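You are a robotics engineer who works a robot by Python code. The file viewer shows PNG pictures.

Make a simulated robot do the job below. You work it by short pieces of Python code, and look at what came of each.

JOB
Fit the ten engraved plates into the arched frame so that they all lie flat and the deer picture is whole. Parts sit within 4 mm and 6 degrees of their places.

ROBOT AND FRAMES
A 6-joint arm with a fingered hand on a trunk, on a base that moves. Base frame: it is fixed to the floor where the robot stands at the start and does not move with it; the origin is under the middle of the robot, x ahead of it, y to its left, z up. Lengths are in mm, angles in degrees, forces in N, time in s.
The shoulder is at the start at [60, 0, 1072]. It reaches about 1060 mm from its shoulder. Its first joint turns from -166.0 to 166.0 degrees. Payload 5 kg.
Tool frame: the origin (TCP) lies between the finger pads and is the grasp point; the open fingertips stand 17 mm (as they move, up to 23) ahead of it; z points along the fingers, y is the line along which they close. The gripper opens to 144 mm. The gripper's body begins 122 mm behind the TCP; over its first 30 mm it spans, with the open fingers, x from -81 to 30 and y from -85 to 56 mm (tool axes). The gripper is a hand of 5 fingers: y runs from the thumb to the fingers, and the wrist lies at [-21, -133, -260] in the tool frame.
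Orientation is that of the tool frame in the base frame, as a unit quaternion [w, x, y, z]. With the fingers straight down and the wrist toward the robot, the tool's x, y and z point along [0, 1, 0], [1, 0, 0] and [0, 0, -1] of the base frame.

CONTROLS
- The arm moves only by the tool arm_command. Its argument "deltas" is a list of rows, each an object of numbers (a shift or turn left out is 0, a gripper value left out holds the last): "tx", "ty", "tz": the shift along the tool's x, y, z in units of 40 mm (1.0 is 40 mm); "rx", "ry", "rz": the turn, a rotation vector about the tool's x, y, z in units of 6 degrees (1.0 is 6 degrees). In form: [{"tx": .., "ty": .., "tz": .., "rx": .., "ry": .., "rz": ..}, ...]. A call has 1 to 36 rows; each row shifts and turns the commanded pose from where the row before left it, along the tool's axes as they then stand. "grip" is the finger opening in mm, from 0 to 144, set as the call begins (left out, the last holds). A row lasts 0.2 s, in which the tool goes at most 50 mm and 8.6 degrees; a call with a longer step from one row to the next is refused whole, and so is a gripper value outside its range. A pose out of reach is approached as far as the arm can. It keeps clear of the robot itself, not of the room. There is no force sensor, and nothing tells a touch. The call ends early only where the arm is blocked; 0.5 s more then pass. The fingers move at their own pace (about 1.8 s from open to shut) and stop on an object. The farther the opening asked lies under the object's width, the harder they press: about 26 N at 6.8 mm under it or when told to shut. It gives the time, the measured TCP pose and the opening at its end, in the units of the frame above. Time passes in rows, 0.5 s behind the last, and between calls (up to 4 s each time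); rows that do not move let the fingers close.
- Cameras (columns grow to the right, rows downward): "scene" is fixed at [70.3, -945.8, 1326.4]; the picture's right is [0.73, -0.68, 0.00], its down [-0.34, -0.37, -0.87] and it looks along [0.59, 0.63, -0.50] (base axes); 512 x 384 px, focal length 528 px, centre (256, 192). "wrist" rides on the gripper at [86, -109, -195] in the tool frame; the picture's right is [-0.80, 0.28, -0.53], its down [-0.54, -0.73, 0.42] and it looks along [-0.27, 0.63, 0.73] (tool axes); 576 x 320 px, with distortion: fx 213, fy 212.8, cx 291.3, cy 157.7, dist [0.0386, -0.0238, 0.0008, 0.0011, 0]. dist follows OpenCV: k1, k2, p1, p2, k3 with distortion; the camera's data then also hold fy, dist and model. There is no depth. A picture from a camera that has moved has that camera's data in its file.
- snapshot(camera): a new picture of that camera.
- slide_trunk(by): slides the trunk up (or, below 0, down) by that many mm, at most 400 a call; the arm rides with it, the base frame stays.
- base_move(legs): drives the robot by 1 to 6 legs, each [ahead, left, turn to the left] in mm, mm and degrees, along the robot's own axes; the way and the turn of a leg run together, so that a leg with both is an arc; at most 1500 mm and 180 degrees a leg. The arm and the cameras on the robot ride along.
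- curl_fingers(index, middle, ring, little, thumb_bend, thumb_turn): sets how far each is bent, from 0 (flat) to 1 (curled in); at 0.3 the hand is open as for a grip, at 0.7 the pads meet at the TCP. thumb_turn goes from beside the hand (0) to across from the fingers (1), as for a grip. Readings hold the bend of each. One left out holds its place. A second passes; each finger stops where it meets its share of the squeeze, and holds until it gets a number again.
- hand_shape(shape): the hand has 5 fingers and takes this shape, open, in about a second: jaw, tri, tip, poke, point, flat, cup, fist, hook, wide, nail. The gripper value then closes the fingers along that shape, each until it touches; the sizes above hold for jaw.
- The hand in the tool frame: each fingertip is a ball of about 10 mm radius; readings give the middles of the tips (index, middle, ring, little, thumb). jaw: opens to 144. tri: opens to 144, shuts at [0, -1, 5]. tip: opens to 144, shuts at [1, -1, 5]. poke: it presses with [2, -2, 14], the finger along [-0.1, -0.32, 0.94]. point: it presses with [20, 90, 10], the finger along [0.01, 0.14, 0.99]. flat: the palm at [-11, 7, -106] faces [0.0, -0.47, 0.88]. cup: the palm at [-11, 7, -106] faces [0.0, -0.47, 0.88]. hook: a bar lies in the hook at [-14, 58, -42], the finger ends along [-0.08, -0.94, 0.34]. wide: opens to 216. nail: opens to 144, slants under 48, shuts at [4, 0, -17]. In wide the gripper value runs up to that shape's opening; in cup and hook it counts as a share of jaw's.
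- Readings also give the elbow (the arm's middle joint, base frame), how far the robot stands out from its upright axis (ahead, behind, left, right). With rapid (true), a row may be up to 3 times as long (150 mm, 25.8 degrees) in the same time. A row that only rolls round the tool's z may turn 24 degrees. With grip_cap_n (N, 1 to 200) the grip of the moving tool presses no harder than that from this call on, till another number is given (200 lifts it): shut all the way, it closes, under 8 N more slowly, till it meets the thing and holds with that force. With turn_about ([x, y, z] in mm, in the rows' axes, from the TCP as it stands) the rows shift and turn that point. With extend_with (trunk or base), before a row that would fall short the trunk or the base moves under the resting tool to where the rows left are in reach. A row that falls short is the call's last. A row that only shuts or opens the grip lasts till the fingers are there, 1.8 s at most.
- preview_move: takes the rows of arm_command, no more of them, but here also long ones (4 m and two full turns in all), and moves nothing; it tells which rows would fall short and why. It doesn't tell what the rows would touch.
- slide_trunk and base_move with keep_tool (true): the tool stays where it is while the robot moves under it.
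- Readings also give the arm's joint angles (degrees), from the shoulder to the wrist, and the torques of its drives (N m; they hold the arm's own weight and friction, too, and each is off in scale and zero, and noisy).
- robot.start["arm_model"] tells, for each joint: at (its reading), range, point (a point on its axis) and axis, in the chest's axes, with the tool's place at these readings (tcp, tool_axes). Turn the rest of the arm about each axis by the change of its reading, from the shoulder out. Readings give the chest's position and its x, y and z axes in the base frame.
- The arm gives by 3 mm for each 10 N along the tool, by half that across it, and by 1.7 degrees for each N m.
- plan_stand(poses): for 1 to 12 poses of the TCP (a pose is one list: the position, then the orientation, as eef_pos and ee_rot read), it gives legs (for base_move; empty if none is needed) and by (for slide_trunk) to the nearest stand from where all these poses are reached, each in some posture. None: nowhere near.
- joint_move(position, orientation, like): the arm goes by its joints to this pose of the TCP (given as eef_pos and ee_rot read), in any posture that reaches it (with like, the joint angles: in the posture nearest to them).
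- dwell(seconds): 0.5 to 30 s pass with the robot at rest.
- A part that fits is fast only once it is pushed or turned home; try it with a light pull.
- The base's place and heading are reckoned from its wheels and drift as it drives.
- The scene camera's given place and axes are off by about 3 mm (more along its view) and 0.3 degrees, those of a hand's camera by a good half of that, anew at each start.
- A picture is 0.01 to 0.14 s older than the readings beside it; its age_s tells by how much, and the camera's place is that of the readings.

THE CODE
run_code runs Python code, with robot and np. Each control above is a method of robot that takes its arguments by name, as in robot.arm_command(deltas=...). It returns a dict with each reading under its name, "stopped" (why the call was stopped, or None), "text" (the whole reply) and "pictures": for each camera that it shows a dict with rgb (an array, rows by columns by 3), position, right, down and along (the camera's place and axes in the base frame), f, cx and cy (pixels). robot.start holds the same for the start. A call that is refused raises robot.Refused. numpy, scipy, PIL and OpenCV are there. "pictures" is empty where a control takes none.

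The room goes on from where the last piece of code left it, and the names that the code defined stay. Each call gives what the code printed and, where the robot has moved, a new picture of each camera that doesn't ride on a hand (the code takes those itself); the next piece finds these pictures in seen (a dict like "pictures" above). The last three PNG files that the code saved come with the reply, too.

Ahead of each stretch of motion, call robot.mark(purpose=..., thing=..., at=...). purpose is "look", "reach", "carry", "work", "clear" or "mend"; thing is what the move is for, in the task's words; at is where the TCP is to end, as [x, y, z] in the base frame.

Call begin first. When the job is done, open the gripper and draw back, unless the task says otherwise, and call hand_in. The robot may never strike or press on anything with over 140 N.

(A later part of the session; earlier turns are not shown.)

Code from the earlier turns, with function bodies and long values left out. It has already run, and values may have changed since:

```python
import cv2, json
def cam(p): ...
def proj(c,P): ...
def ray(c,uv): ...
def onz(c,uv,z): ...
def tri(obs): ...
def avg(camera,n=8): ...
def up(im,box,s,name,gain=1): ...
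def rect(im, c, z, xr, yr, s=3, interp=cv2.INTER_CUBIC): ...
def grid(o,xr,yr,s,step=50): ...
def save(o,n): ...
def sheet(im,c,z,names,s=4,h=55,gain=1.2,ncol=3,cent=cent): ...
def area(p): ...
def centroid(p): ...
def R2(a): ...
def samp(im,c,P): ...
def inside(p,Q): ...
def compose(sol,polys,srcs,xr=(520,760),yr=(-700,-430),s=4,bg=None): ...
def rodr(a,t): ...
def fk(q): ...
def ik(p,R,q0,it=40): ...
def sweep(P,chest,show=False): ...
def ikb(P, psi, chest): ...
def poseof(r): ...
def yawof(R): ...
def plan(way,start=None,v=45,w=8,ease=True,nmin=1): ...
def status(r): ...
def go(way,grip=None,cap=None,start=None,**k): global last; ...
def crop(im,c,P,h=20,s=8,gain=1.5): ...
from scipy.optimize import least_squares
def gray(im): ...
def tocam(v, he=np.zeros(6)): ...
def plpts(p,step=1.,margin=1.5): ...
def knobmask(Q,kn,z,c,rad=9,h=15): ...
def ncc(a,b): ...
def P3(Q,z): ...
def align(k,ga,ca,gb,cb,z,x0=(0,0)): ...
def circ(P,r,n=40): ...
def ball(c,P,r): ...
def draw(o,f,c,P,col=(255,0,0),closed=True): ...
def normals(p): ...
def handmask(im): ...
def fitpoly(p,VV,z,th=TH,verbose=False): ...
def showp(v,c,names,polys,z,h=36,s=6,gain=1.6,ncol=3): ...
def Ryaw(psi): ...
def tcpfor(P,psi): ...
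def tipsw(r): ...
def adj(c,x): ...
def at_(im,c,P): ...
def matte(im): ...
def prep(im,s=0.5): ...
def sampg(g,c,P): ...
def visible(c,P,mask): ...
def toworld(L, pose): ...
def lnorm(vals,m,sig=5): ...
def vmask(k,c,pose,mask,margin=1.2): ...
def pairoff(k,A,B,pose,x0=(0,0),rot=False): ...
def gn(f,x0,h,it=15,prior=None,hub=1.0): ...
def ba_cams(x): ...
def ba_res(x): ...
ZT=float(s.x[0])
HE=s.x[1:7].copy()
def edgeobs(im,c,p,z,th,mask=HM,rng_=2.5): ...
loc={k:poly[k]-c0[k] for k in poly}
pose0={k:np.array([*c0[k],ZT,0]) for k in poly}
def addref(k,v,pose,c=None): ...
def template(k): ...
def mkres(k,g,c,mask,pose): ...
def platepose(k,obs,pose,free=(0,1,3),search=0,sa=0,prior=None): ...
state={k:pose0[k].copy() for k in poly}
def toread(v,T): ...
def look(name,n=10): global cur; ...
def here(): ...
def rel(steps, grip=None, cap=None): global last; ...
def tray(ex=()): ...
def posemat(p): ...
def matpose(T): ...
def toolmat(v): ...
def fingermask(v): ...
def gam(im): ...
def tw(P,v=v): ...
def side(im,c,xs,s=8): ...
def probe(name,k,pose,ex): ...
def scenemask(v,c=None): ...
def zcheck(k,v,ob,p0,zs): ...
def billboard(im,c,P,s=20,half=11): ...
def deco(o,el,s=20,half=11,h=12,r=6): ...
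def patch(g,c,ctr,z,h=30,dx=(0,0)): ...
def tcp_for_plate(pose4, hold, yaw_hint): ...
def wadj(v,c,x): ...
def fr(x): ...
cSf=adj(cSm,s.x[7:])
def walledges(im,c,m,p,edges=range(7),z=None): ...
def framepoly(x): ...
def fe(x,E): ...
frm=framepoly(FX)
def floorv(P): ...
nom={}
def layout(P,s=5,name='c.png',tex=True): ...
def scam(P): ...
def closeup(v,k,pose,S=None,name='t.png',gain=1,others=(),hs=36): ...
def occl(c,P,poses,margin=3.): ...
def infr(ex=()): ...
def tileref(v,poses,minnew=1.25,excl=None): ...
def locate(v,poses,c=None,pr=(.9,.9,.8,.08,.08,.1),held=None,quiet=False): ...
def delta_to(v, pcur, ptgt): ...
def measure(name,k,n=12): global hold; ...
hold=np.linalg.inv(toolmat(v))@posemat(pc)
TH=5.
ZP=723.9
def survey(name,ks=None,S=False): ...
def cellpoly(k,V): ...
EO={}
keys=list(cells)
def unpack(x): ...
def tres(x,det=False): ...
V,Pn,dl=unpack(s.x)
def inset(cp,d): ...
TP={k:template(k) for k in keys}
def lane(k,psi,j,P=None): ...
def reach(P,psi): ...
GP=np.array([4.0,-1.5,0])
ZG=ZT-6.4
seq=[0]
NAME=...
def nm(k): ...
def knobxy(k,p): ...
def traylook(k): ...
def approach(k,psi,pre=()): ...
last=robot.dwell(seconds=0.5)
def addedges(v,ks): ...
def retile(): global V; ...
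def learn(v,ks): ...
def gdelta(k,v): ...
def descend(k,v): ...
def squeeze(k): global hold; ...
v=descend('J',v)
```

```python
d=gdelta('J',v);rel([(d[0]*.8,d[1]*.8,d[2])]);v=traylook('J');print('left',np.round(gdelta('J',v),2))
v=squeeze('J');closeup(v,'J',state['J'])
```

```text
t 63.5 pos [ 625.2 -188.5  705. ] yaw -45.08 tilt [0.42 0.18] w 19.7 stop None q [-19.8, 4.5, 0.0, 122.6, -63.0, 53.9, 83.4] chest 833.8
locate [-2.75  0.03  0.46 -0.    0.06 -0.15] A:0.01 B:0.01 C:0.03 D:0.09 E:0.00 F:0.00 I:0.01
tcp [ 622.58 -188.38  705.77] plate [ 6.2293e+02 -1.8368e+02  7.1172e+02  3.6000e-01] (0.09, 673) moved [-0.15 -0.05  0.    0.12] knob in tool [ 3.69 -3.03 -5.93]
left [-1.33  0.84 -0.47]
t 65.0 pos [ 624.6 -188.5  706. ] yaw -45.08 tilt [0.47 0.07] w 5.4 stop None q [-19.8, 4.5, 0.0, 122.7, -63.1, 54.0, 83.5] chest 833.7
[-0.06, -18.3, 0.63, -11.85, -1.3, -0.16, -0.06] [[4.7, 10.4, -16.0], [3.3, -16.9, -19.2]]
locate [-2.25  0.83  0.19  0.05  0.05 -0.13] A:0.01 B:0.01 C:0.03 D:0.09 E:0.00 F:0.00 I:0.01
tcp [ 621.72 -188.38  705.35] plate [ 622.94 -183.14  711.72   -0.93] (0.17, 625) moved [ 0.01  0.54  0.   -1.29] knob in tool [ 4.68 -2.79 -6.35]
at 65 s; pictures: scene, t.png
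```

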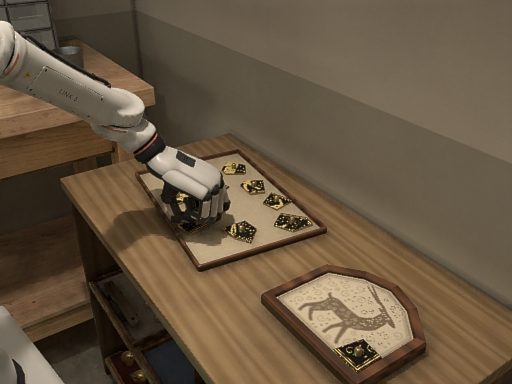

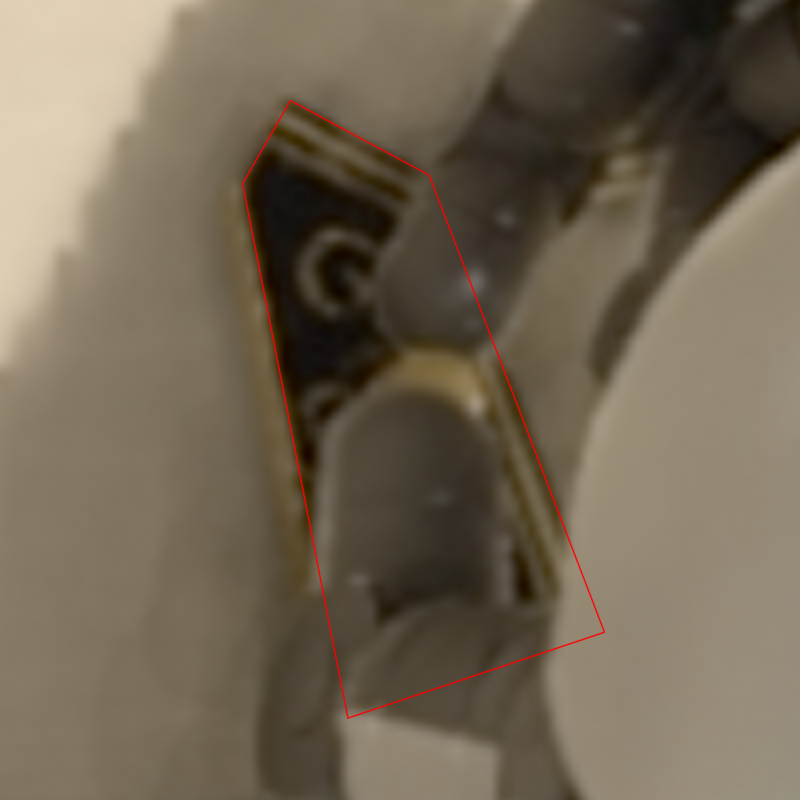

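```python
def free_dir(k):
    # offset direction that opens the gaps to walls and laid neighbours
    best=None
    for a in range(0,360,10):
        p=nom[k].copy();p[:2]+=2*R2(a)@[1,0];g=min(gaps(k,p).values())
        if best is None or g>best[0]:best=(g,R2(a)@[1,0])
    return best
def dense(p,step=1.):
    return np.vstack([p[i]+np.outer(np.linspace(0,1,int(np.linalg.norm(p[(i+1)%len(p)]-p[i])/step)+2),p[(i+1)%len(p)]-p[i]) for i in range(len(p))])
def gaps(k,p):
    q=toworld(loc[k],p)[:,:2];Q=dense(q);g={'wall':float(inside(frm,q).min())+0.3}
    for j,pj in infr(k).items():
        d=-inside(toworld(loc[j],pj)[:,:2],Q).max();d2=-inside(q,dense(toworld(loc[j],pj)[:,:2])).max()
        if max(d,d2)<8:g[j]=float(max(d,d2))
    return {a:round(b,2) for a,b in g.items()}
ZERO=dict(tx=0.,ty=0.,tz=0.,rx=0.,ry=0.,rz=0.)
def go(way,grip=None,start=None,settle=2,**k):
    global last
    rows=plan(way,start=start,**k);a={} if grip is None else dict(grip=grip)
    if len(rows)+settle>36:
        last=robot.arm_command(deltas=rows[:len(rows)//2],**a);rows=rows[len(rows)//2:]
    last=robot.arm_command(deltas=rows+[ZERO]*settle,**a);status(last);return last
def carry(k,hint,off=(0,0),w=7.5):
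    p,R=here();y0=yawof(R);tg=nom[k].copy();tg[:2]+=off;tg[2]=735.5
    T=np.array(tcp_for_plate(tg,hold,hint));T[:3]-=[-0.4,-0.3,1.0];u=T[:2]-p[:2];u/=np.linalg.norm(u);dy=T[3]-y0
    pre=[(0,0,3),(0,0,7),(0,0,11)];p1=p+[0,0,21]
    way=[(*(p1[:2]+u*8),742,y0+dy*0.02),(*(p1[:2]+u*50),754,y0+dy*0.12),(*(T[:2]-u*35),754,T[3]-dy*0.08),(*(T[:2]-u*3),747,T[3]-dy*0.005),(*T[:2],737,T[3]),tuple(T)]
    rows=[dict(zip(['tx','ty','tz'],map(float,R.T@np.array(s_)/40))) for s_ in pre]+plan(way,start=(p1,R),v=40,w=w)
    # gentle last stretch
    lastrow=rows.pop();rows+=[{a:b*0.6 for a,b in lastrow.items()},{a:b*0.4 for a,b in lastrow.items()},ZERO,ZERO]
    assert len(rows)<=36,len(rows)
    t=robot.preview_move(deltas=rows)['text'].split('\n')[0];print(t,len(rows),np.round(T,1));assert t.startswith('every')
    global last
    robot.mark(purpose='carry',thing=NAME[k],at=[round(float(T[0])),round(float(T[1])),718]);last=robot.arm_command(deltas=rows);status(last)
    print(np.array(last['fingertips'])[[0,4]].tolist());state[k]=tg
    return meas(k)
def meas(k,show=True):
    global hold
    v,pc=measure(nm(k),k);hold=np.linalg.inv(toolmat(v))@posemat(pc);state[k]=pc
    print(' off nominal',np.round((pc[:4]-nom[k]+180)%360-180,2),'gaps',gaps(k,pc))
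    if show:
        S,_,_=avg('scene',6);closeup(v,k,pc,S,others=[P3(frm,ZP)]+[toworld(loc[j],p) for j,p in infr(k).items()],gain=1.3)
    return v,pc
g,u=free_dir('J');print(g,u)
v,pc=carry('J',-54,off=2*u)
```

```text
2.37 [0.17364818 0.98480775]
every row is in reach 20 [ 628.4 -663.6  728.2  -53.4]
t 69.9 pos [ 627.3 -663.4  728.5] yaw -53.53 tilt [0. 0.] w 3.0 stop None q [37.6, 17.4, 0.0, 102.4, -29.5, 30.0, 25.0] chest 833.7
[[4.6, 10.5, -14.9], [2.4, -15.8, -17.9]]
locate [-0.05  0.95  0.99 -0.01 -0.   -0.02] f2:0.20 f4:0.08 f8:0.62 f10:0.30 f11:0.17 f12:0.01 r13:0.03 f14:0.21 r15:0.10 f16:0.09 r17:0.02 f18:0.16 r19:0.02 r21:0.03
tcp [ 627.25 -664.88  728.77] exp [ 6.2927e+02 -6.5985e+02  7.3511e+02 -9.3000e+00 -2.2000e-01  3.9000e-01] 
 fit [ 6.2860e+02 -6.5931e+02  7.3511e+02 -1.2130e+01 -2.2000e-01  3.9000e-01] (0.29, 595) 
 tilt fit [ 6.2882e+02 -6.5958e+02  7.3511e+02 -1.3740e+01  2.7000e-01  2.9300e+00] (0.28, 594)
 off nominal [-1.08  1.53 11.21 -2.94] gaps {'wall': 1.11, 'G': 0.11}
at 70 s; pictures: scene, t.png
```

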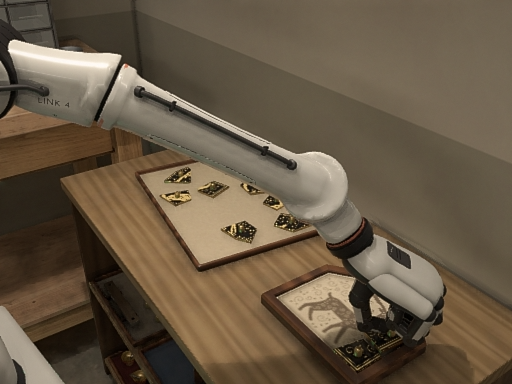

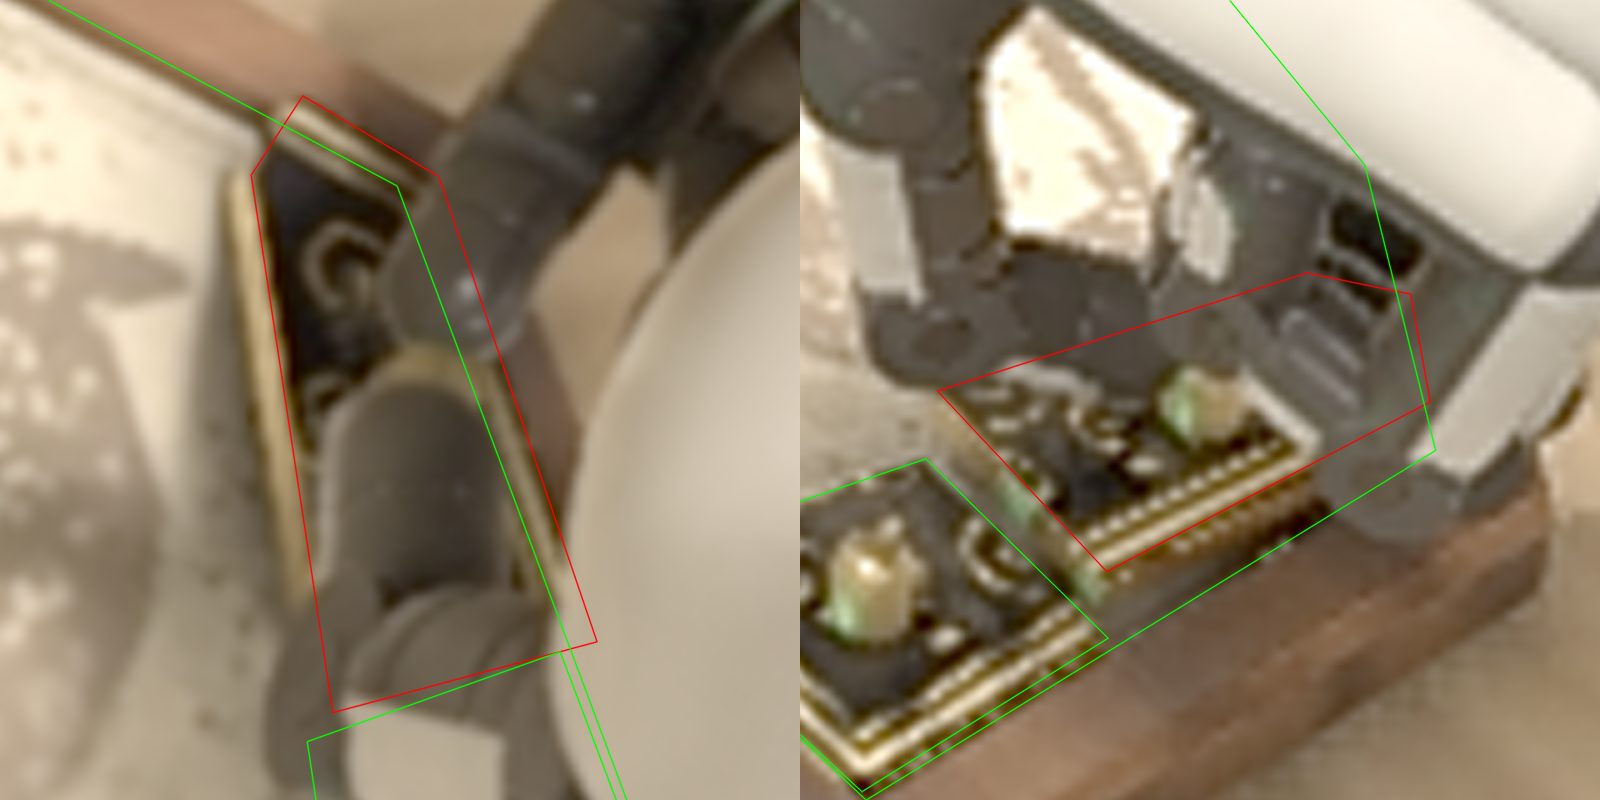

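```python
def scenemask(v,c=None):
    c=c or scam(v['pm']);m=np.zeros((384,512),np.uint8)
    def hull(Ps,r):
        U=np.vstack([proj(c,ball(c,v['pm']+v['Rm']@np.array(P,float),r)) for P in Ps]);cv2.fillConvexPoly(m,cv2.convexHull(np.round(U).astype(np.int32)),1)
    ti,tt=v['tips'][0],v['tips'][4]
    hull([ti+[1,-1,1],ti+[1,20,-12]],11.5);hull([ti+[1,20,-12],ti+[4,36,-50]],13);hull([tt+[1,3,1],tt+[1,-22,-6]],12);hull([tt+[1,-22,-8],tt+[1,-30,-70]],14)
    hull([[-12,-5,-80],[-52,-10,-97],[-12,30,-58],[-36,28,-66],[-60,22,-78],[-12,48,-80],[-60,40,-100],[-10,-60,-160],[-60,-20,-160],[0,20,-130],[0,-45,-100]],15)
    return m
def joint(k,v,pc,free=(0,1,2,3),S=None):
    if S is None:S,_,_=avg('scene',6)
    sm=scenemask(v);c=scam(pc);ob=[(v['g'],v['cm'],v['m']),(prep(S,0.3),c,sm)];pc=np.r_[pc,0,0][:6]
    n=(TP[k][0]&vmask(k,c,pc,sm,1.8)).sum()
    if n<300: print(' scene view too small',n);return None
    a=platepose(k,ob,pc,free=free);print(' joint',np.round(a[0],2),a[1:],n);return a[0]
pj=joint('J',v,pc);pj2=joint('J',v,pj,free=(0,1,2,3,4,5))
S,_,_=avg('scene',6);print(platepose('G',[(prep(S,0.3),cSf,scenemask(v))],state['G']),state['G'])
o=gam(S);o[...,2]+=scenemask(v)*50;up(o,(320,270,450,384),7,'s.png')
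```

```text
joint [ 6.2890e+02 -6.5989e+02  7.3410e+02 -1.2780e+01 -2.2000e-01  3.9000e-01] (0.27, 1385) 742
 joint [ 6.2884e+02 -6.5989e+02  7.3428e+02 -1.2600e+01  1.6700e+00  7.0000e-01] (0.21, 1370) 783
(array([ 567.07897555, -643.5153658 ,  723.9       ,  -79.39158498]), 0.3, 1594) [ 567.43355734 -643.59762701  723.9         -79.44499741]
at 70 s; pictures: s.png
```

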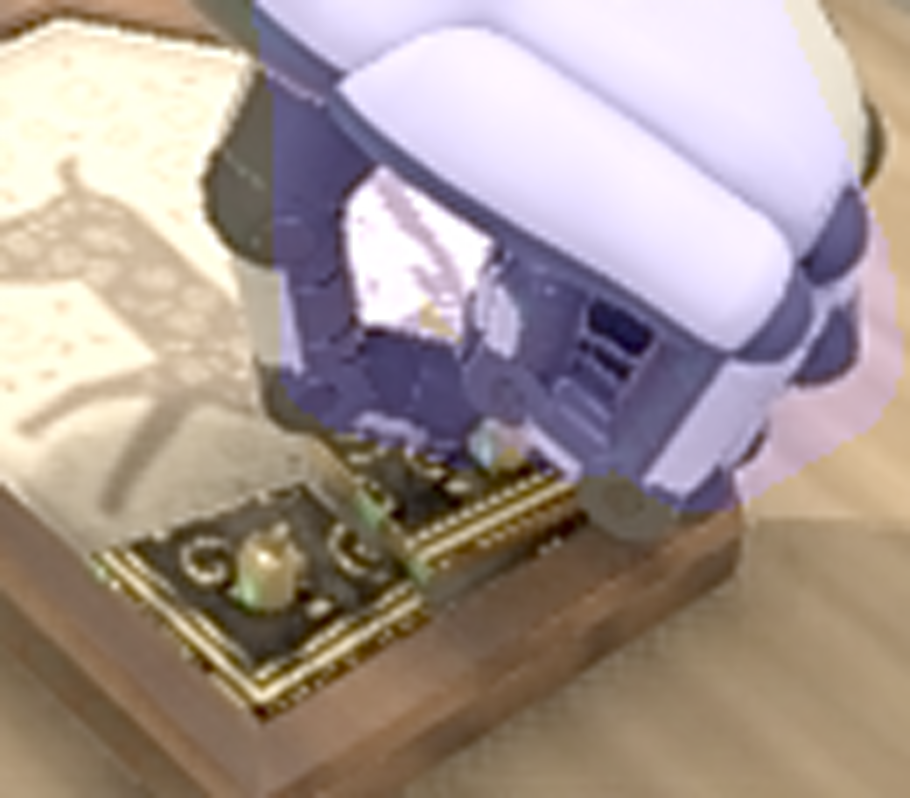

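```python
def lower(k,v,pc,z,off=(0,0),settle=1):
    global hold
    hold=np.linalg.inv(toolmat(v))@posemat(pc);tg=nom[k].copy();tg[:2]+=off;tg[2]=z;d=delta_to(v,pc,tg);h=d[2];print('move',np.round(d,2))
    if h<-7: st=[(d[0]*.6,d[1]*.6,h*.1,d[3]*.6),(d[0]*.4,d[1]*.4,h*.2,d[3]*.4),(0,0,h*.3),(0,0,h*.25),(0,0,h*.15)]
    elif h<-2.5: st=[(d[0]*.6,d[1]*.6,0,d[3]*.6),(d[0]*.4,d[1]*.4,h*.15,d[3]*.4),(0,0,h*.45),(0,0,h*.4)]
    else: st=[(d[0]*.6,d[1]*.6,h*.3,d[3]*.6),(d[0]*.4,d[1]*.4,h*.7,d[3]*.4)]
    rel(st+[(0,0,0)]*settle);print(last['joint torques']);return meas2(k)
def meas2(k):
    global hold
    v,pc=meas(k);pj=joint(k,v,pc)
    if pj is not None:
        pt=joint(k,v,pj,free=(0,1,2,3,4,5));pc=pj;hold=np.linalg.inv(toolmat(v))@posemat(pc);state[k]=pc
        print(' off nominal',np.round((pc[:4]-nom[k]+180)%360-180,2),'gaps',gaps(k,pc))
    return v,pc
v,pc=lower('J',v,pj2,725.8,off=1.8*u)
```

```text
move [ 1.46  0.74 -8.48  3.4 ]
t 71.1 pos [ 629.7 -663.5  719.4] yaw -50.23 tilt [-0.15  0.07] w 3.0 stop None q [38.1, 18.2, 0.0, 102.5, -25.1, 27.9, 19.0] chest 832.4
[0.5, -28.27, 1.45, -15.73, -0.34, -2.1, 0.07]
locate [ 0.12 -0.11  0.78 -0.02 -0.   -0.09] f2:0.20 f4:0.06 f8:0.36 f10:0.33 f11:0.22 f12:0.01 r13:0.02 f14:0.15 r15:0.12 f16:0.06 r17:0.02 f18:0.15 r19:0.01 r21:0.02
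tcp [ 629.94 -664.22  719.68] exp [ 631.26 -659.16  725.19   -9.38    1.69    1.02] 
 fit [ 631.1  -659.09  725.19   -9.85    1.69    1.02] (0.26, 594) 
 tilt fit [ 6.3118e+02 -6.5932e+02  7.2519e+02 -1.0520e+01  6.4000e-01  2.5500e+00] (0.26, 589)
 off nominal [ 1.42  1.76  1.29 -0.66] gaps {'wall': 1.35, 'G': 3.23}
 joint [ 631.18 -659.18  725.52   -8.94    1.69    1.02] (0.23, 1377) 789
 joint [ 631.18 -659.21  725.6    -8.87    2.3     1.26] (0.23, 1366) 783
 off nominal [1.5  1.67 1.62 0.25] gaps {'wall': 1.58, 'G': 3.66}
at 71 s; pictures: scene, t.png
```

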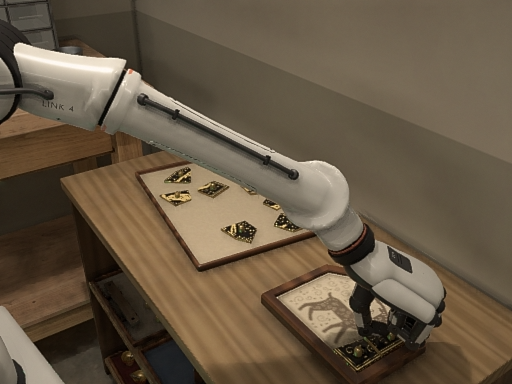

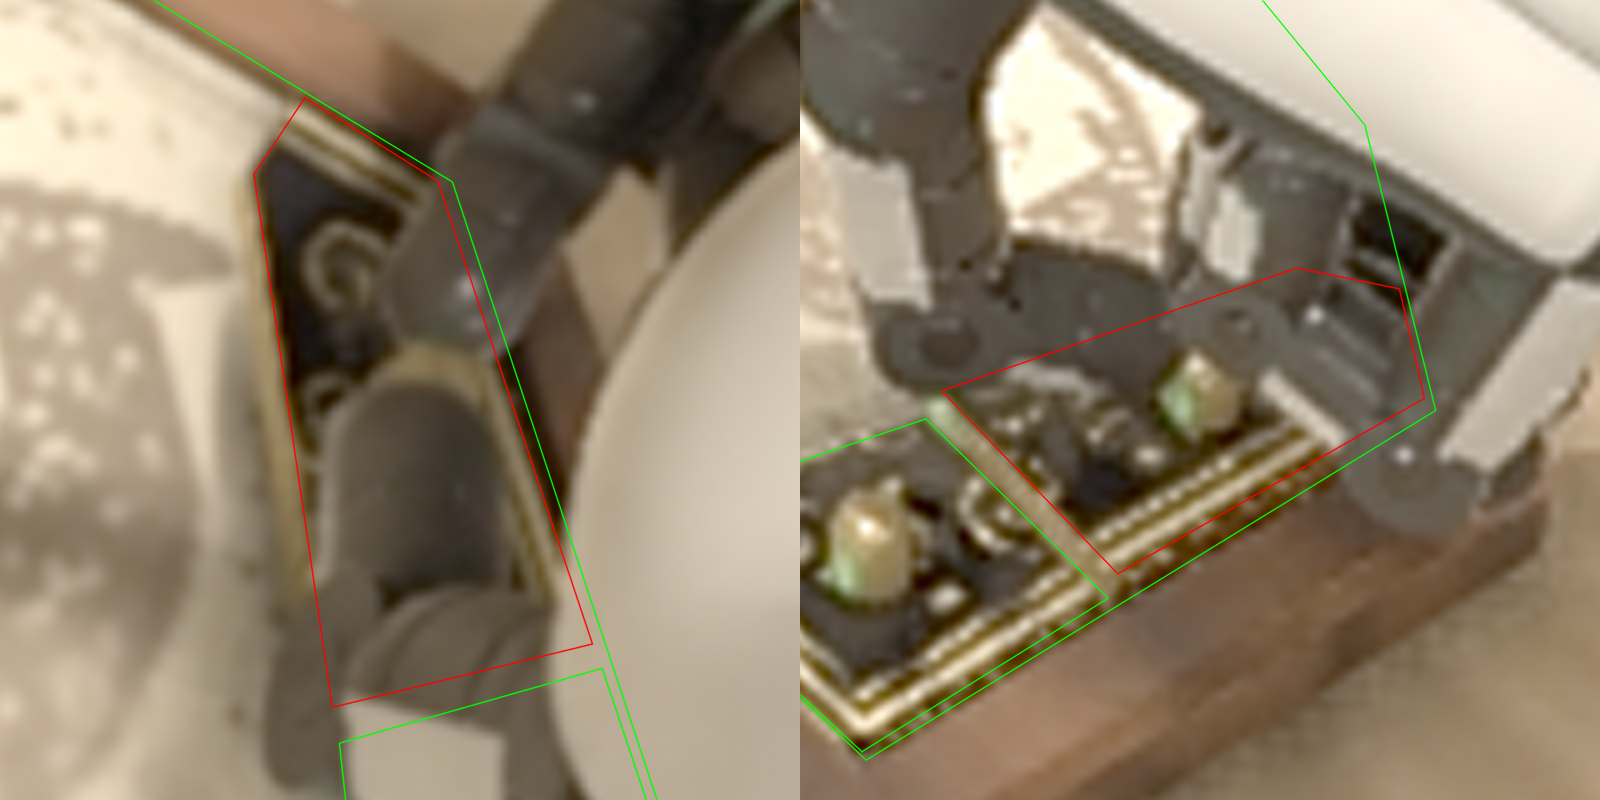

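```python
v,pc=lower('J',v,pc,723.9,off=np.array([-0.2,-0.2]))
```

```text
move [-1.72 -1.86 -1.62 -0.25]
t 72.0 pos [ 628.9 -664.6  718.8] yaw -50.38 tilt [-0.15  0.07] w 3.0 stop None q [38.4, 18.2, 0.0, 102.6, -24.6, 27.7, 18.6] chest 832.4
[1.25, -27.82, 0.79, -16.15, -0.55, -2.15, -0.02]
locate [-0.35 -0.71  0.52 -0.03  0.01 -0.1 ] f2:0.21 f4:0.06 f8:0.27 f10:0.31 f11:0.20 f12:0.01 r13:0.02 f14:0.11 r15:0.10 f16:0.06 r17:0.02 f18:0.12 r19:0.01 r21:0.02
tcp [ 628.37 -666.1   718.9 ] exp [ 629.61 -661.07  724.74   -8.95    1.77    0.92] 
 fit [ 629.55 -660.67  724.74  -10.17    1.77    0.92] (0.27, 587) 
 tilt fit [ 629.58 -660.75  724.74  -10.42    1.37    1.46] (0.27, 588)
 off nominal [-0.13  0.17  0.84 -0.98] gaps {'wall': 0.95, 'G': 1.99}
 joint [ 629.55 -661.01  724.74   -9.1     1.77    0.92] (0.21, 1380) 784
 joint [ 6.2958e+02 -6.6097e+02  7.2463e+02 -9.2100e+00  1.1100e+00  6.3000e-01] (0.21, 1390) 794
 off nominal [-0.14 -0.17  0.84  0.09] gaps {'wall': 1.05, 'G': 2.45}
at 72 s; pictures: scene, t.png
```

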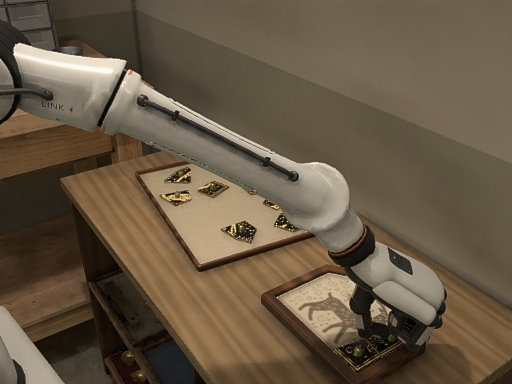

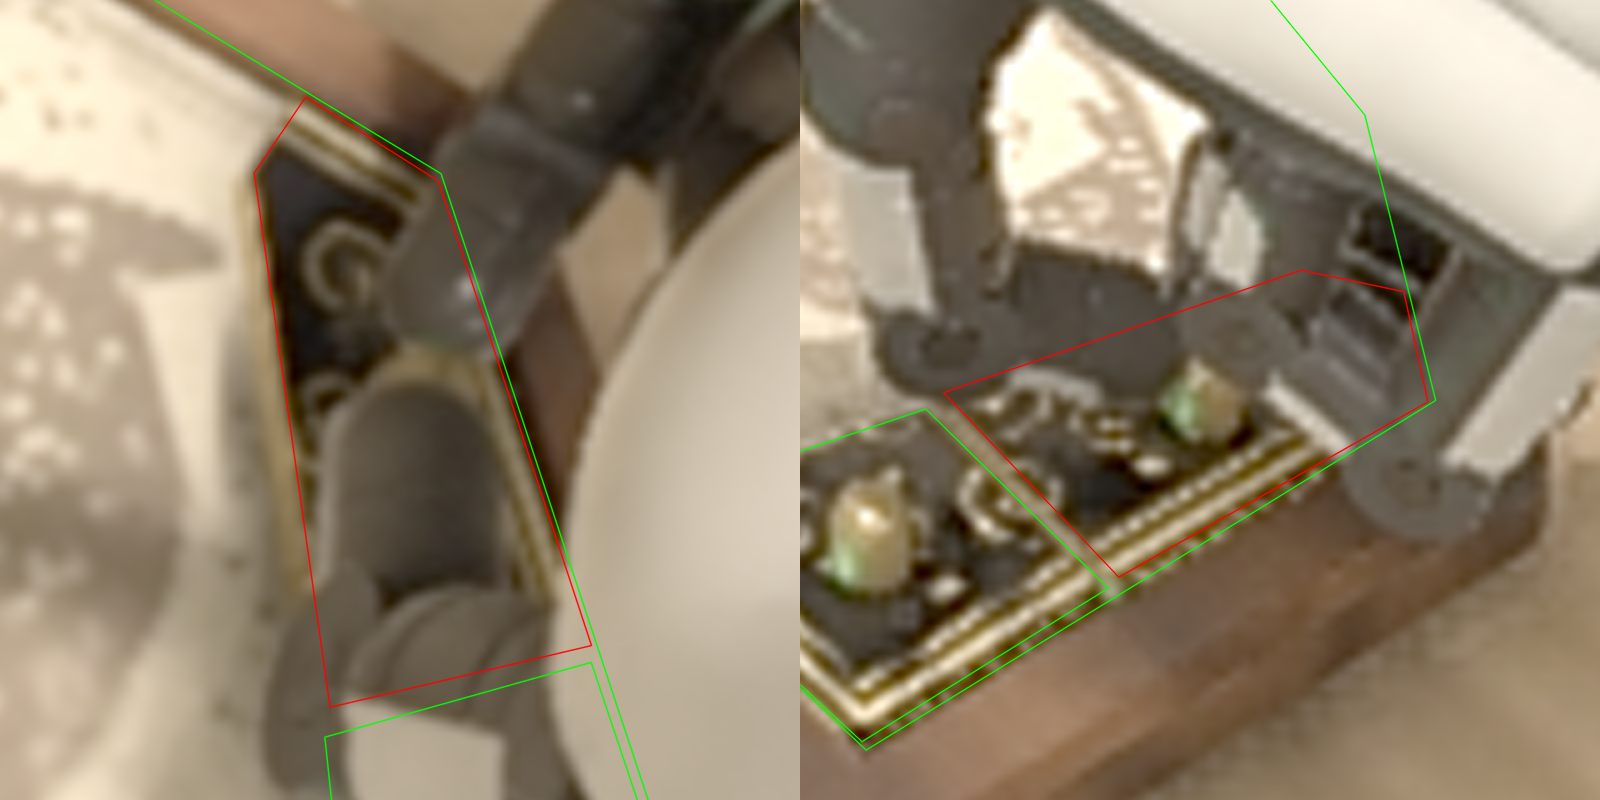

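```python
def release(k):
    p,R=here();robot.mark(purpose='clear',thing=NAME[k],at=[round(float(p[0])),round(float(p[1])),746])
    rel([(0,0,0),(0,0,0.5),(0,0,5),(0,1,11),(0,4,11)],grip=20)
    state[k]=np.r_[state[k][:2],ZP,state[k][3]];v=survey(nm(k),k);state[k]=v['fit'][k];return v
def scenecheck(ks=None,name='f.png'):
    S,_,_=avg('scene',10);gs=prep(S,0.3);out={}
    for k in (ks or infr()):
        a=platepose(k,[(gs,cSf,None)],state[k][:4]);out[k]=a[0];print(' scene',k,'off nominal',np.round((a[0]-nom[k]+180)%360-180,2)[[0,1,3]],a[1],'vs state',np.round(a[0]-state[k][:4],2)[[0,1,3]])
    xr,yr=(520,750),(-705,-445);o=grid(rect(S*1.4,cSf,ZP,xr,yr,4),xr,yr,4);save(o,name);return out
v=release('J');tileref(v,infr(),excl=lambda P:(P[:,1]<-600))
v=approach('D',-62);scenecheck()
```

```text
t 74.2 pos [ 627.2 -659.4  745.8] yaw -50.38 tilt [-0.11 -0.04] w 21.3 stop None q [37.9, 15.9, 0.0, 101.7, -24.5, 31.4, 16.5] chest 832.4
locate [-0.44 -0.24  1.   -0.02 -0.01 -0.05] G:0.50 f2:0.22 f4:0.13 f8:0.37 r9:0.37 f10:0.27 f11:0.19 f12:0.01 r13:0.07 f14:0.11 r15:0.20 f16:0.08 r17:0.02 f18:0.15 r19:0.02 r21:0.09
J [ 629.66 -660.78  723.9    -9.33] (0.12, 997) off nominal [-0.03  0.07  0.   -0.14]
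every row is in reach
t 77.4 pos [ 768.1 -318.5  729.7] yaw -62.23 tilt [0.11 0.03] w 21.3 stop None q [-4.2, 24.5, 0.0, 91.9, -59.7, 64.4, 71.3] chest 833.6
locate [-2.    2.15 -0.66 -0.11  0.01  0.04] B:0.15 C:0.18 F:1.80 H:0.47
tcp [ 766.01 -317.94  728.19] plate [ 7.7149e+02 -3.1547e+02  7.1172e+02  4.4000e-01] (0.3, 1608) moved [0.99 0.18 0.   0.44] knob in tool [ 6.36  0.7  16.47]
 scene G off nominal [-0.85  0.81  0.43] 0.26 vs state [-0.34  0.1   0.01]
 scene J off nominal [ 0.03 -0.    0.17] 0.17 vs state [ 0.06 -0.07  0.31]
at 77 s; pictures: scene, t.png, f.png
```

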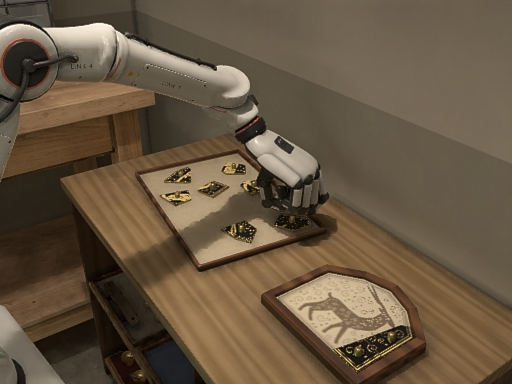

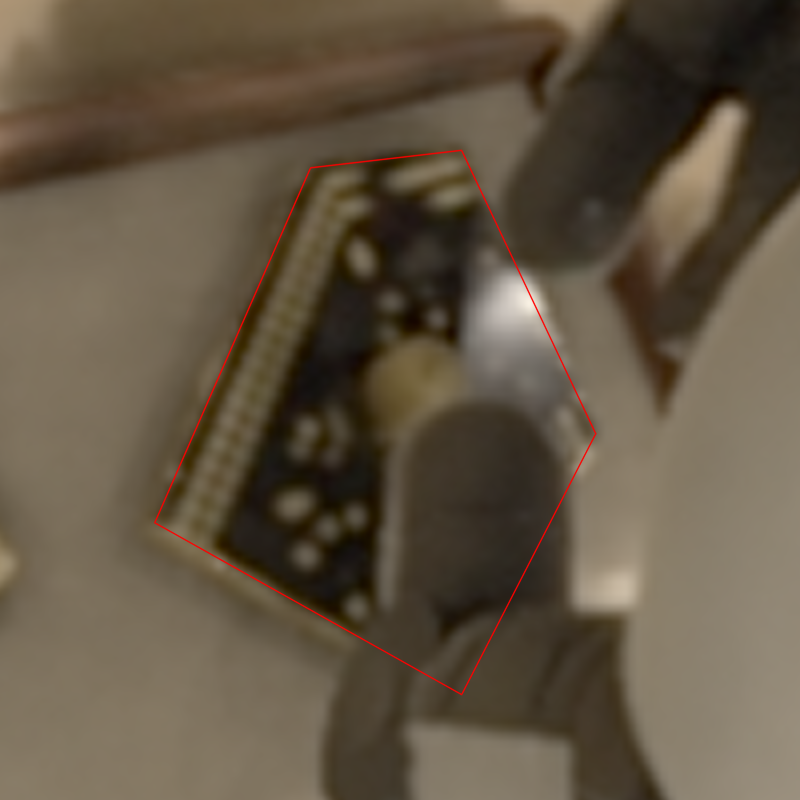

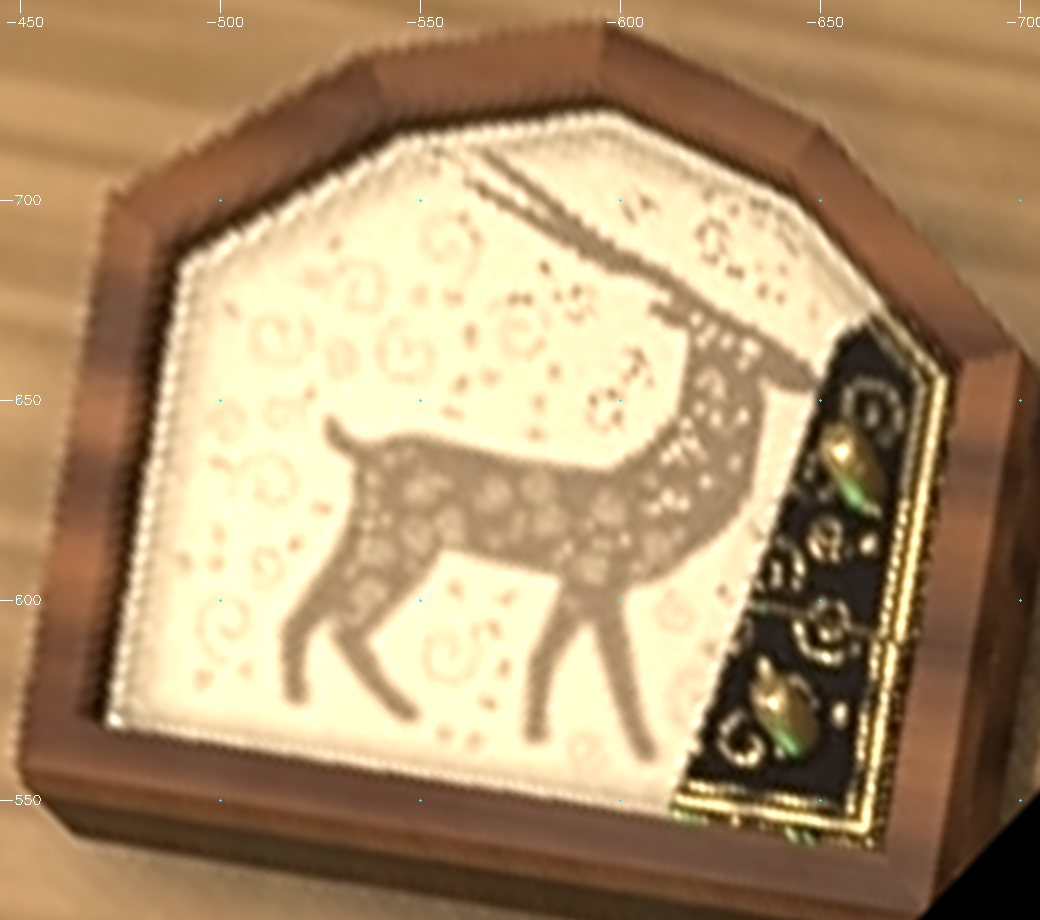

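```python
def visible(c,P,mask):
    uv=proj(c,P);h,w=(384,512) if c['K'][0,0]>400 else (320,576);X=(P-c['C'])@c['R'].T
    ok=(uv[:,0]>1)&(uv[:,1]>1)&(uv[:,0]<w-2)&(uv[:,1]<h-2)&(X[:,2]>0)&((X[:,0]**2+X[:,1]**2)<2.9*X[:,2]**2)
    if mask is not None: ok[ok]&=mask[np.round(uv[ok,1]).astype(int),np.round(uv[ok,0]).astype(int)]==0
    return ok
state['D']=pose0['D'].copy();v=traylook('D');learn(v,'BC');up(v['im'],(0,0,576,320),2,'w.png',1.5)
v=descend('D',v);closeup(v,'D',state['D'])
```

```text
locate [-2.37  2.46  0.7   0.01  0.03 -0.02] B:0.12 C:0.18 H:0.09
tcp [ 765.64 -317.63  729.55] plate [ 7.7109e+02 -3.1596e+02  7.1172e+02  4.4000e-01] (0.3, 1611) moved [ 0.59 -0.3   0.    0.44] knob in tool [ 5.95  1.42 17.83]
t 78.8 pos [ 770.8 -320.5  706.1] yaw -62.23 tilt [0.22 0.05] w 21.1 stop None q [-4.0, 26.4, 0.0, 92.7, -60.3, 61.8, 74.3] chest 833.7
[-0.87, -27.11, 1.31, -12.08, -1.27, -0.49, -0.11]
locate [-2.68  1.71  0.17  0.01 -0.   -0.01] B:0.01 C:0.01
tcp [ 769.22 -320.04  705.61] plate [ 7.7135e+02 -3.1589e+02  7.1172e+02  2.6000e-01] (0.15, 960) moved [ 0.25  0.07  0.   -0.18] knob in tool [ 4.2  -2.35 -6.1 ]
left [-0.24  0.83 -0.3 ]
at 79 s; pictures: scene, w.png, t.png
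```

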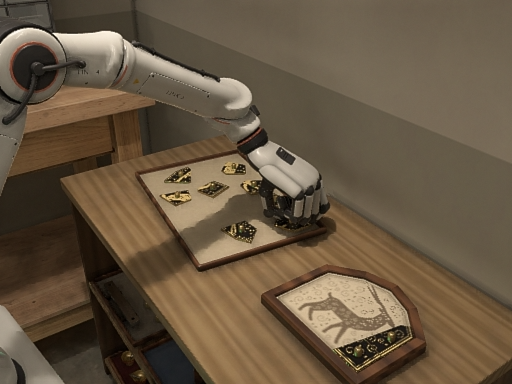

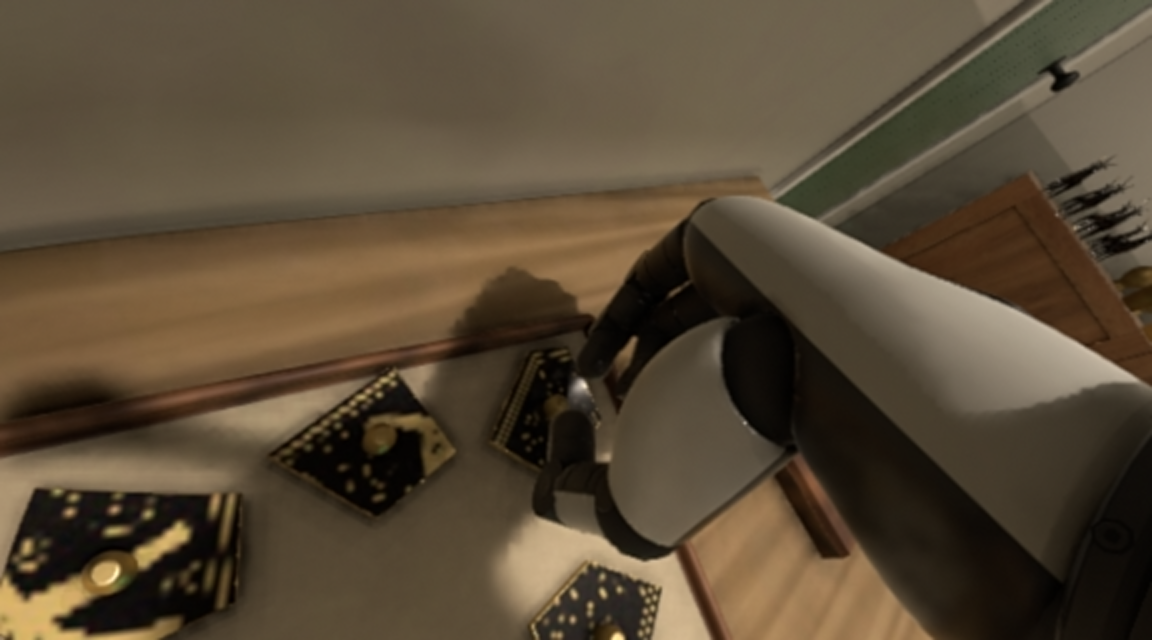

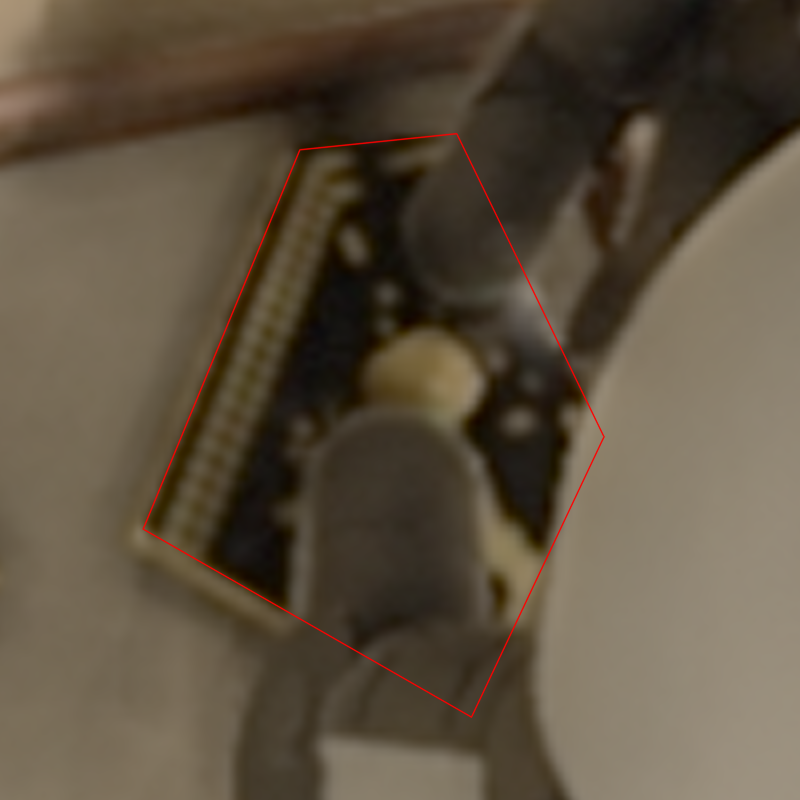

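```python
addref('D',v,state['D']);TP['D']=template('D');addedges(v,'BCD');retile()
v=squeeze('D');assert 3.5<last['width']<9
g,u=free_dir('D');print(g,u)
v,pc=carry('D',-10,off=2*u);pj=joint('D',v,pc)
if pj is not None: pj2=joint('D',v,pj,free=(0,1,2,3,4,5))
```

```text
inset [0.51 0.   0.19] {'A': [-0.1, 0.3, 0.1, 0.0, 0.1, -0.3, 0.3], 'B': [0.2, -0.2, 0.1, 0.1, 0.1], 'C': [0.6, 0.3, 0.1, 0.0], 'D': [None, 0.0, 0.1, 0.2, 0.2], 'E': [-0.0, 0.1, 0.3, -0.2, -0.0, 0.4, -0.0], 'F': [0.0, -0.2, 0.0, -0.1, 0.0], 'G': [-0.7, 0.1, -0.4, 0.1], 'H': [-0.0, 0.0, -0.1, -0.1, -0.1], 'I': [0.2, -0.2, 0.2, -0.1], 'J': [-0.1, -0.1, 0.0, -0.2, 0.0]}
{'A': [0.2, -0.1, -0.1], 'B': [0.1, 0.3, 0.1], 'C': [0.7, -0.1, -0.4], 'D': [0.1, -0.0, -0.1], 'E': [0.0, -0.0, -0.0], 'F': [0.1, 0.1, -0.1], 'G': [-0.0, -0.1, 0.1], 'H': [0.1, -0.1, -0.0], 'I': [0.0, -0.0, 0.0], 'J': [0.0, -0.0, 0.0]}
t 80.1 pos [ 769.  -320.7  704.4] yaw -62.23 tilt [ 0.14 -0.08] w 8.0 stop None q [-4.0, 26.5, 0.0, 92.8, -60.3, 61.8, 74.3] chest 833.6
[-1.21, -28.54, 1.21, -13.23, -1.58, -0.62, 0.07] [[5.8, 10.7, -16.8], [4.3, -15.7, -18.5]]
locate [-2.23  1.58  0.03 -0.    0.01  0.03] B:0.02 C:0.05 H:0.07
tcp [ 768.39 -319.89  704.75] plate [ 7.7085e+02 -3.1530e+02  7.1172e+02  5.8000e-01] (0.11, 837) moved [-0.5   0.59  0.    0.32] knob in tool [ 4.7  -2.59 -6.97]
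3.02 [-0.64278761 -0.76604444]
every row is in reach 16 [ 660.2 -515.9  727.5  -10.8]
t 84.1 pos [ 660.4 -515.5  726.6] yaw -10.55 tilt [0. 0.] w 4.9 stop None q [32.4, 12.0, 0.0, 109.8, 22.3, 30.6, -52.9] chest 832.8
[[4.7, 11.5, -16.7], [2.9, -14.5, -17.9]]
locate [ 0.53 -1.22  1.21 -0.03 -0.02 -0.01] G:0.12 J:0.29 f4:0.24 f6:0.66 r9:0.49 f10:0.55 f11:0.87 f12:0.88 r13:1.01 r19:0.26 r21:0.61
tcp [ 662.49 -517.3   727.07] exp [ 6.6043e+02 -5.1250e+02  7.3403e+02  5.2210e+01 -2.0000e-01  1.0000e-01] 
 fit [ 6.5957e+02 -5.1282e+02  7.3403e+02  5.5070e+01 -2.0000e-01  1.0000e-01] (0.15, 875) 
 tilt fit [ 659.05 -512.23  734.03   53.71    3.99    2.81] (0.13, 890)
 off nominal [ 0.58 -2.97 10.13  2.95] gaps {'wall': 1.11}
 joint [ 6.5938e+02 -5.1293e+02  7.3374e+02  5.4140e+01 -2.0000e-01  1.0000e-01] (0.29, 1972) 1091
 joint [ 659.59 -512.77  733.78   53.91    1.3     2.65] (0.21, 1977) 1107
at 84 s; pictures: scene, t.png
```

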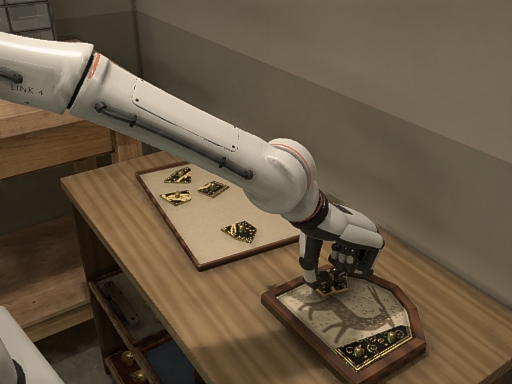

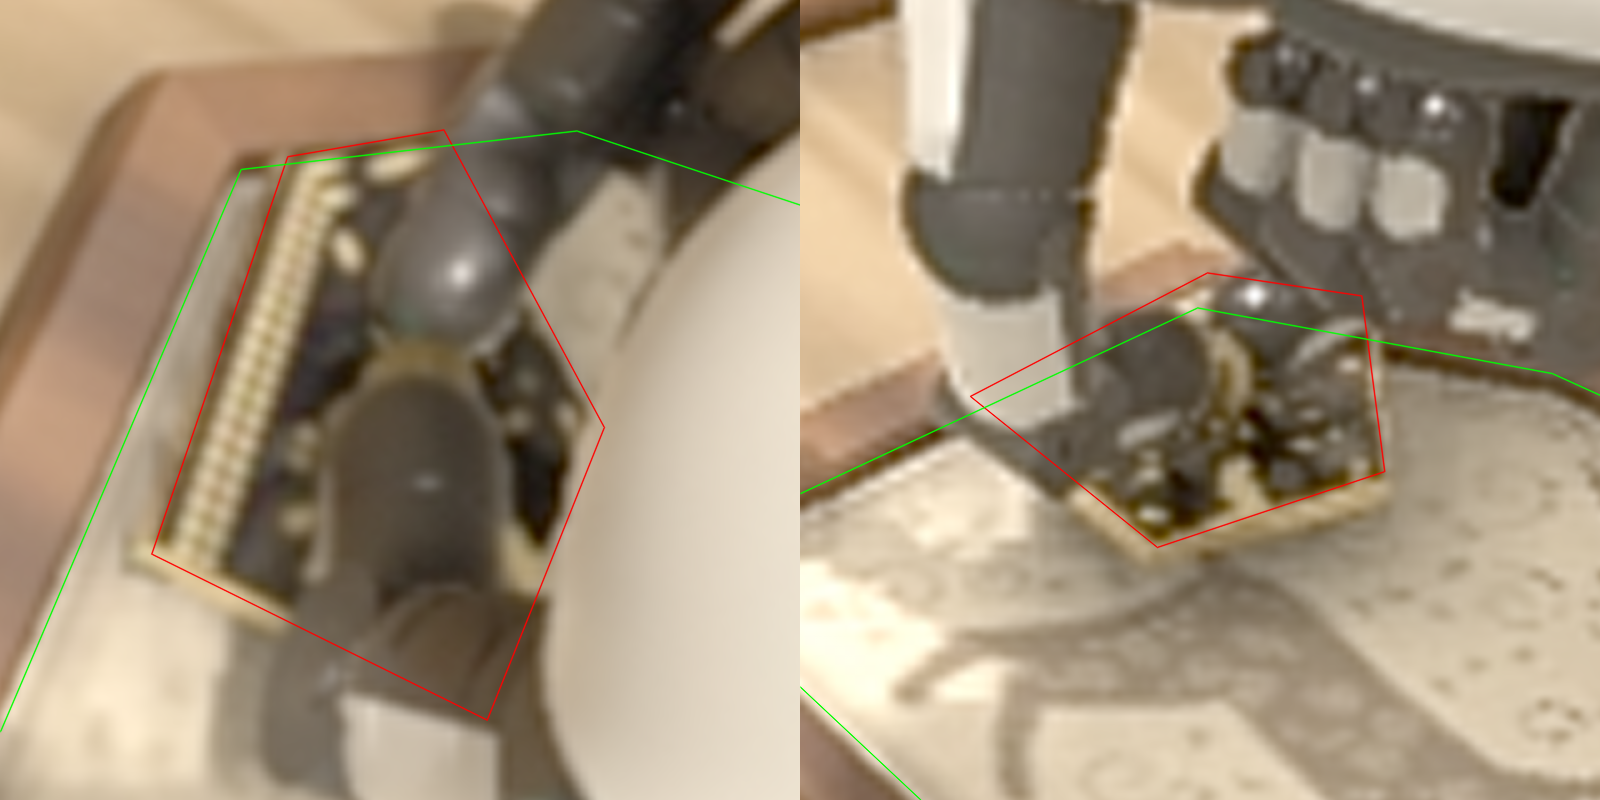

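```python
v,pc=lower('D',v,pj2,726.0,off=2.0*u);up(v['im'],(0,0,576,320),2,'w.png',1.5)
```

```text
move [-2.03  1.3  -7.78 -1.79]
t 85.7 pos [ 659.1 -514.5  719.5] yaw -12.18 tilt [-0.25 -0.05] w 4.8 stop None q [32.1, 12.1, 0.0, 110.8, 22.2, 28.7, -50.8] chest 832.8
[-1.13, -25.69, 0.42, -14.74, 0.84, -1.13, 0.11]
locate [ 2.1  -1.44  1.65 -0.05 -0.02  0.01] G:0.12 J:0.31 f4:0.29 f6:0.69 r9:0.60 f10:0.47 f11:0.97 f12:0.81 r13:1.03 r19:0.28 r21:0.60
tcp [ 660.86 -516.43  719.76] exp [ 658.07 -511.84  726.47   52.57    1.4     2.65] 
 fit [ 658.01 -510.79  726.47   47.94    1.4     2.65] (0.13, 874) 
 tilt fit [ 6.5750e+02 -5.1021e+02  7.2647e+02  4.8420e+01  4.4600e+00  2.5000e-01] (0.11, 883)
 off nominal [-0.98 -0.94  2.57 -4.18] gaps {'wall': 0.18}
 joint [ 658.23 -511.1   725.68   48.14    1.4     2.65] (0.26, 1976) 1043
 joint [ 6.5814e+02 -5.1087e+02  7.2561e+02  4.8730e+01  2.5800e+00 -4.4000e-01] (0.16, 1989) 1096
 off nominal [-0.76 -1.25  1.78 -3.98] gaps {'wall': 0.54}
at 86 s; pictures: scene, t.png, w.png
```

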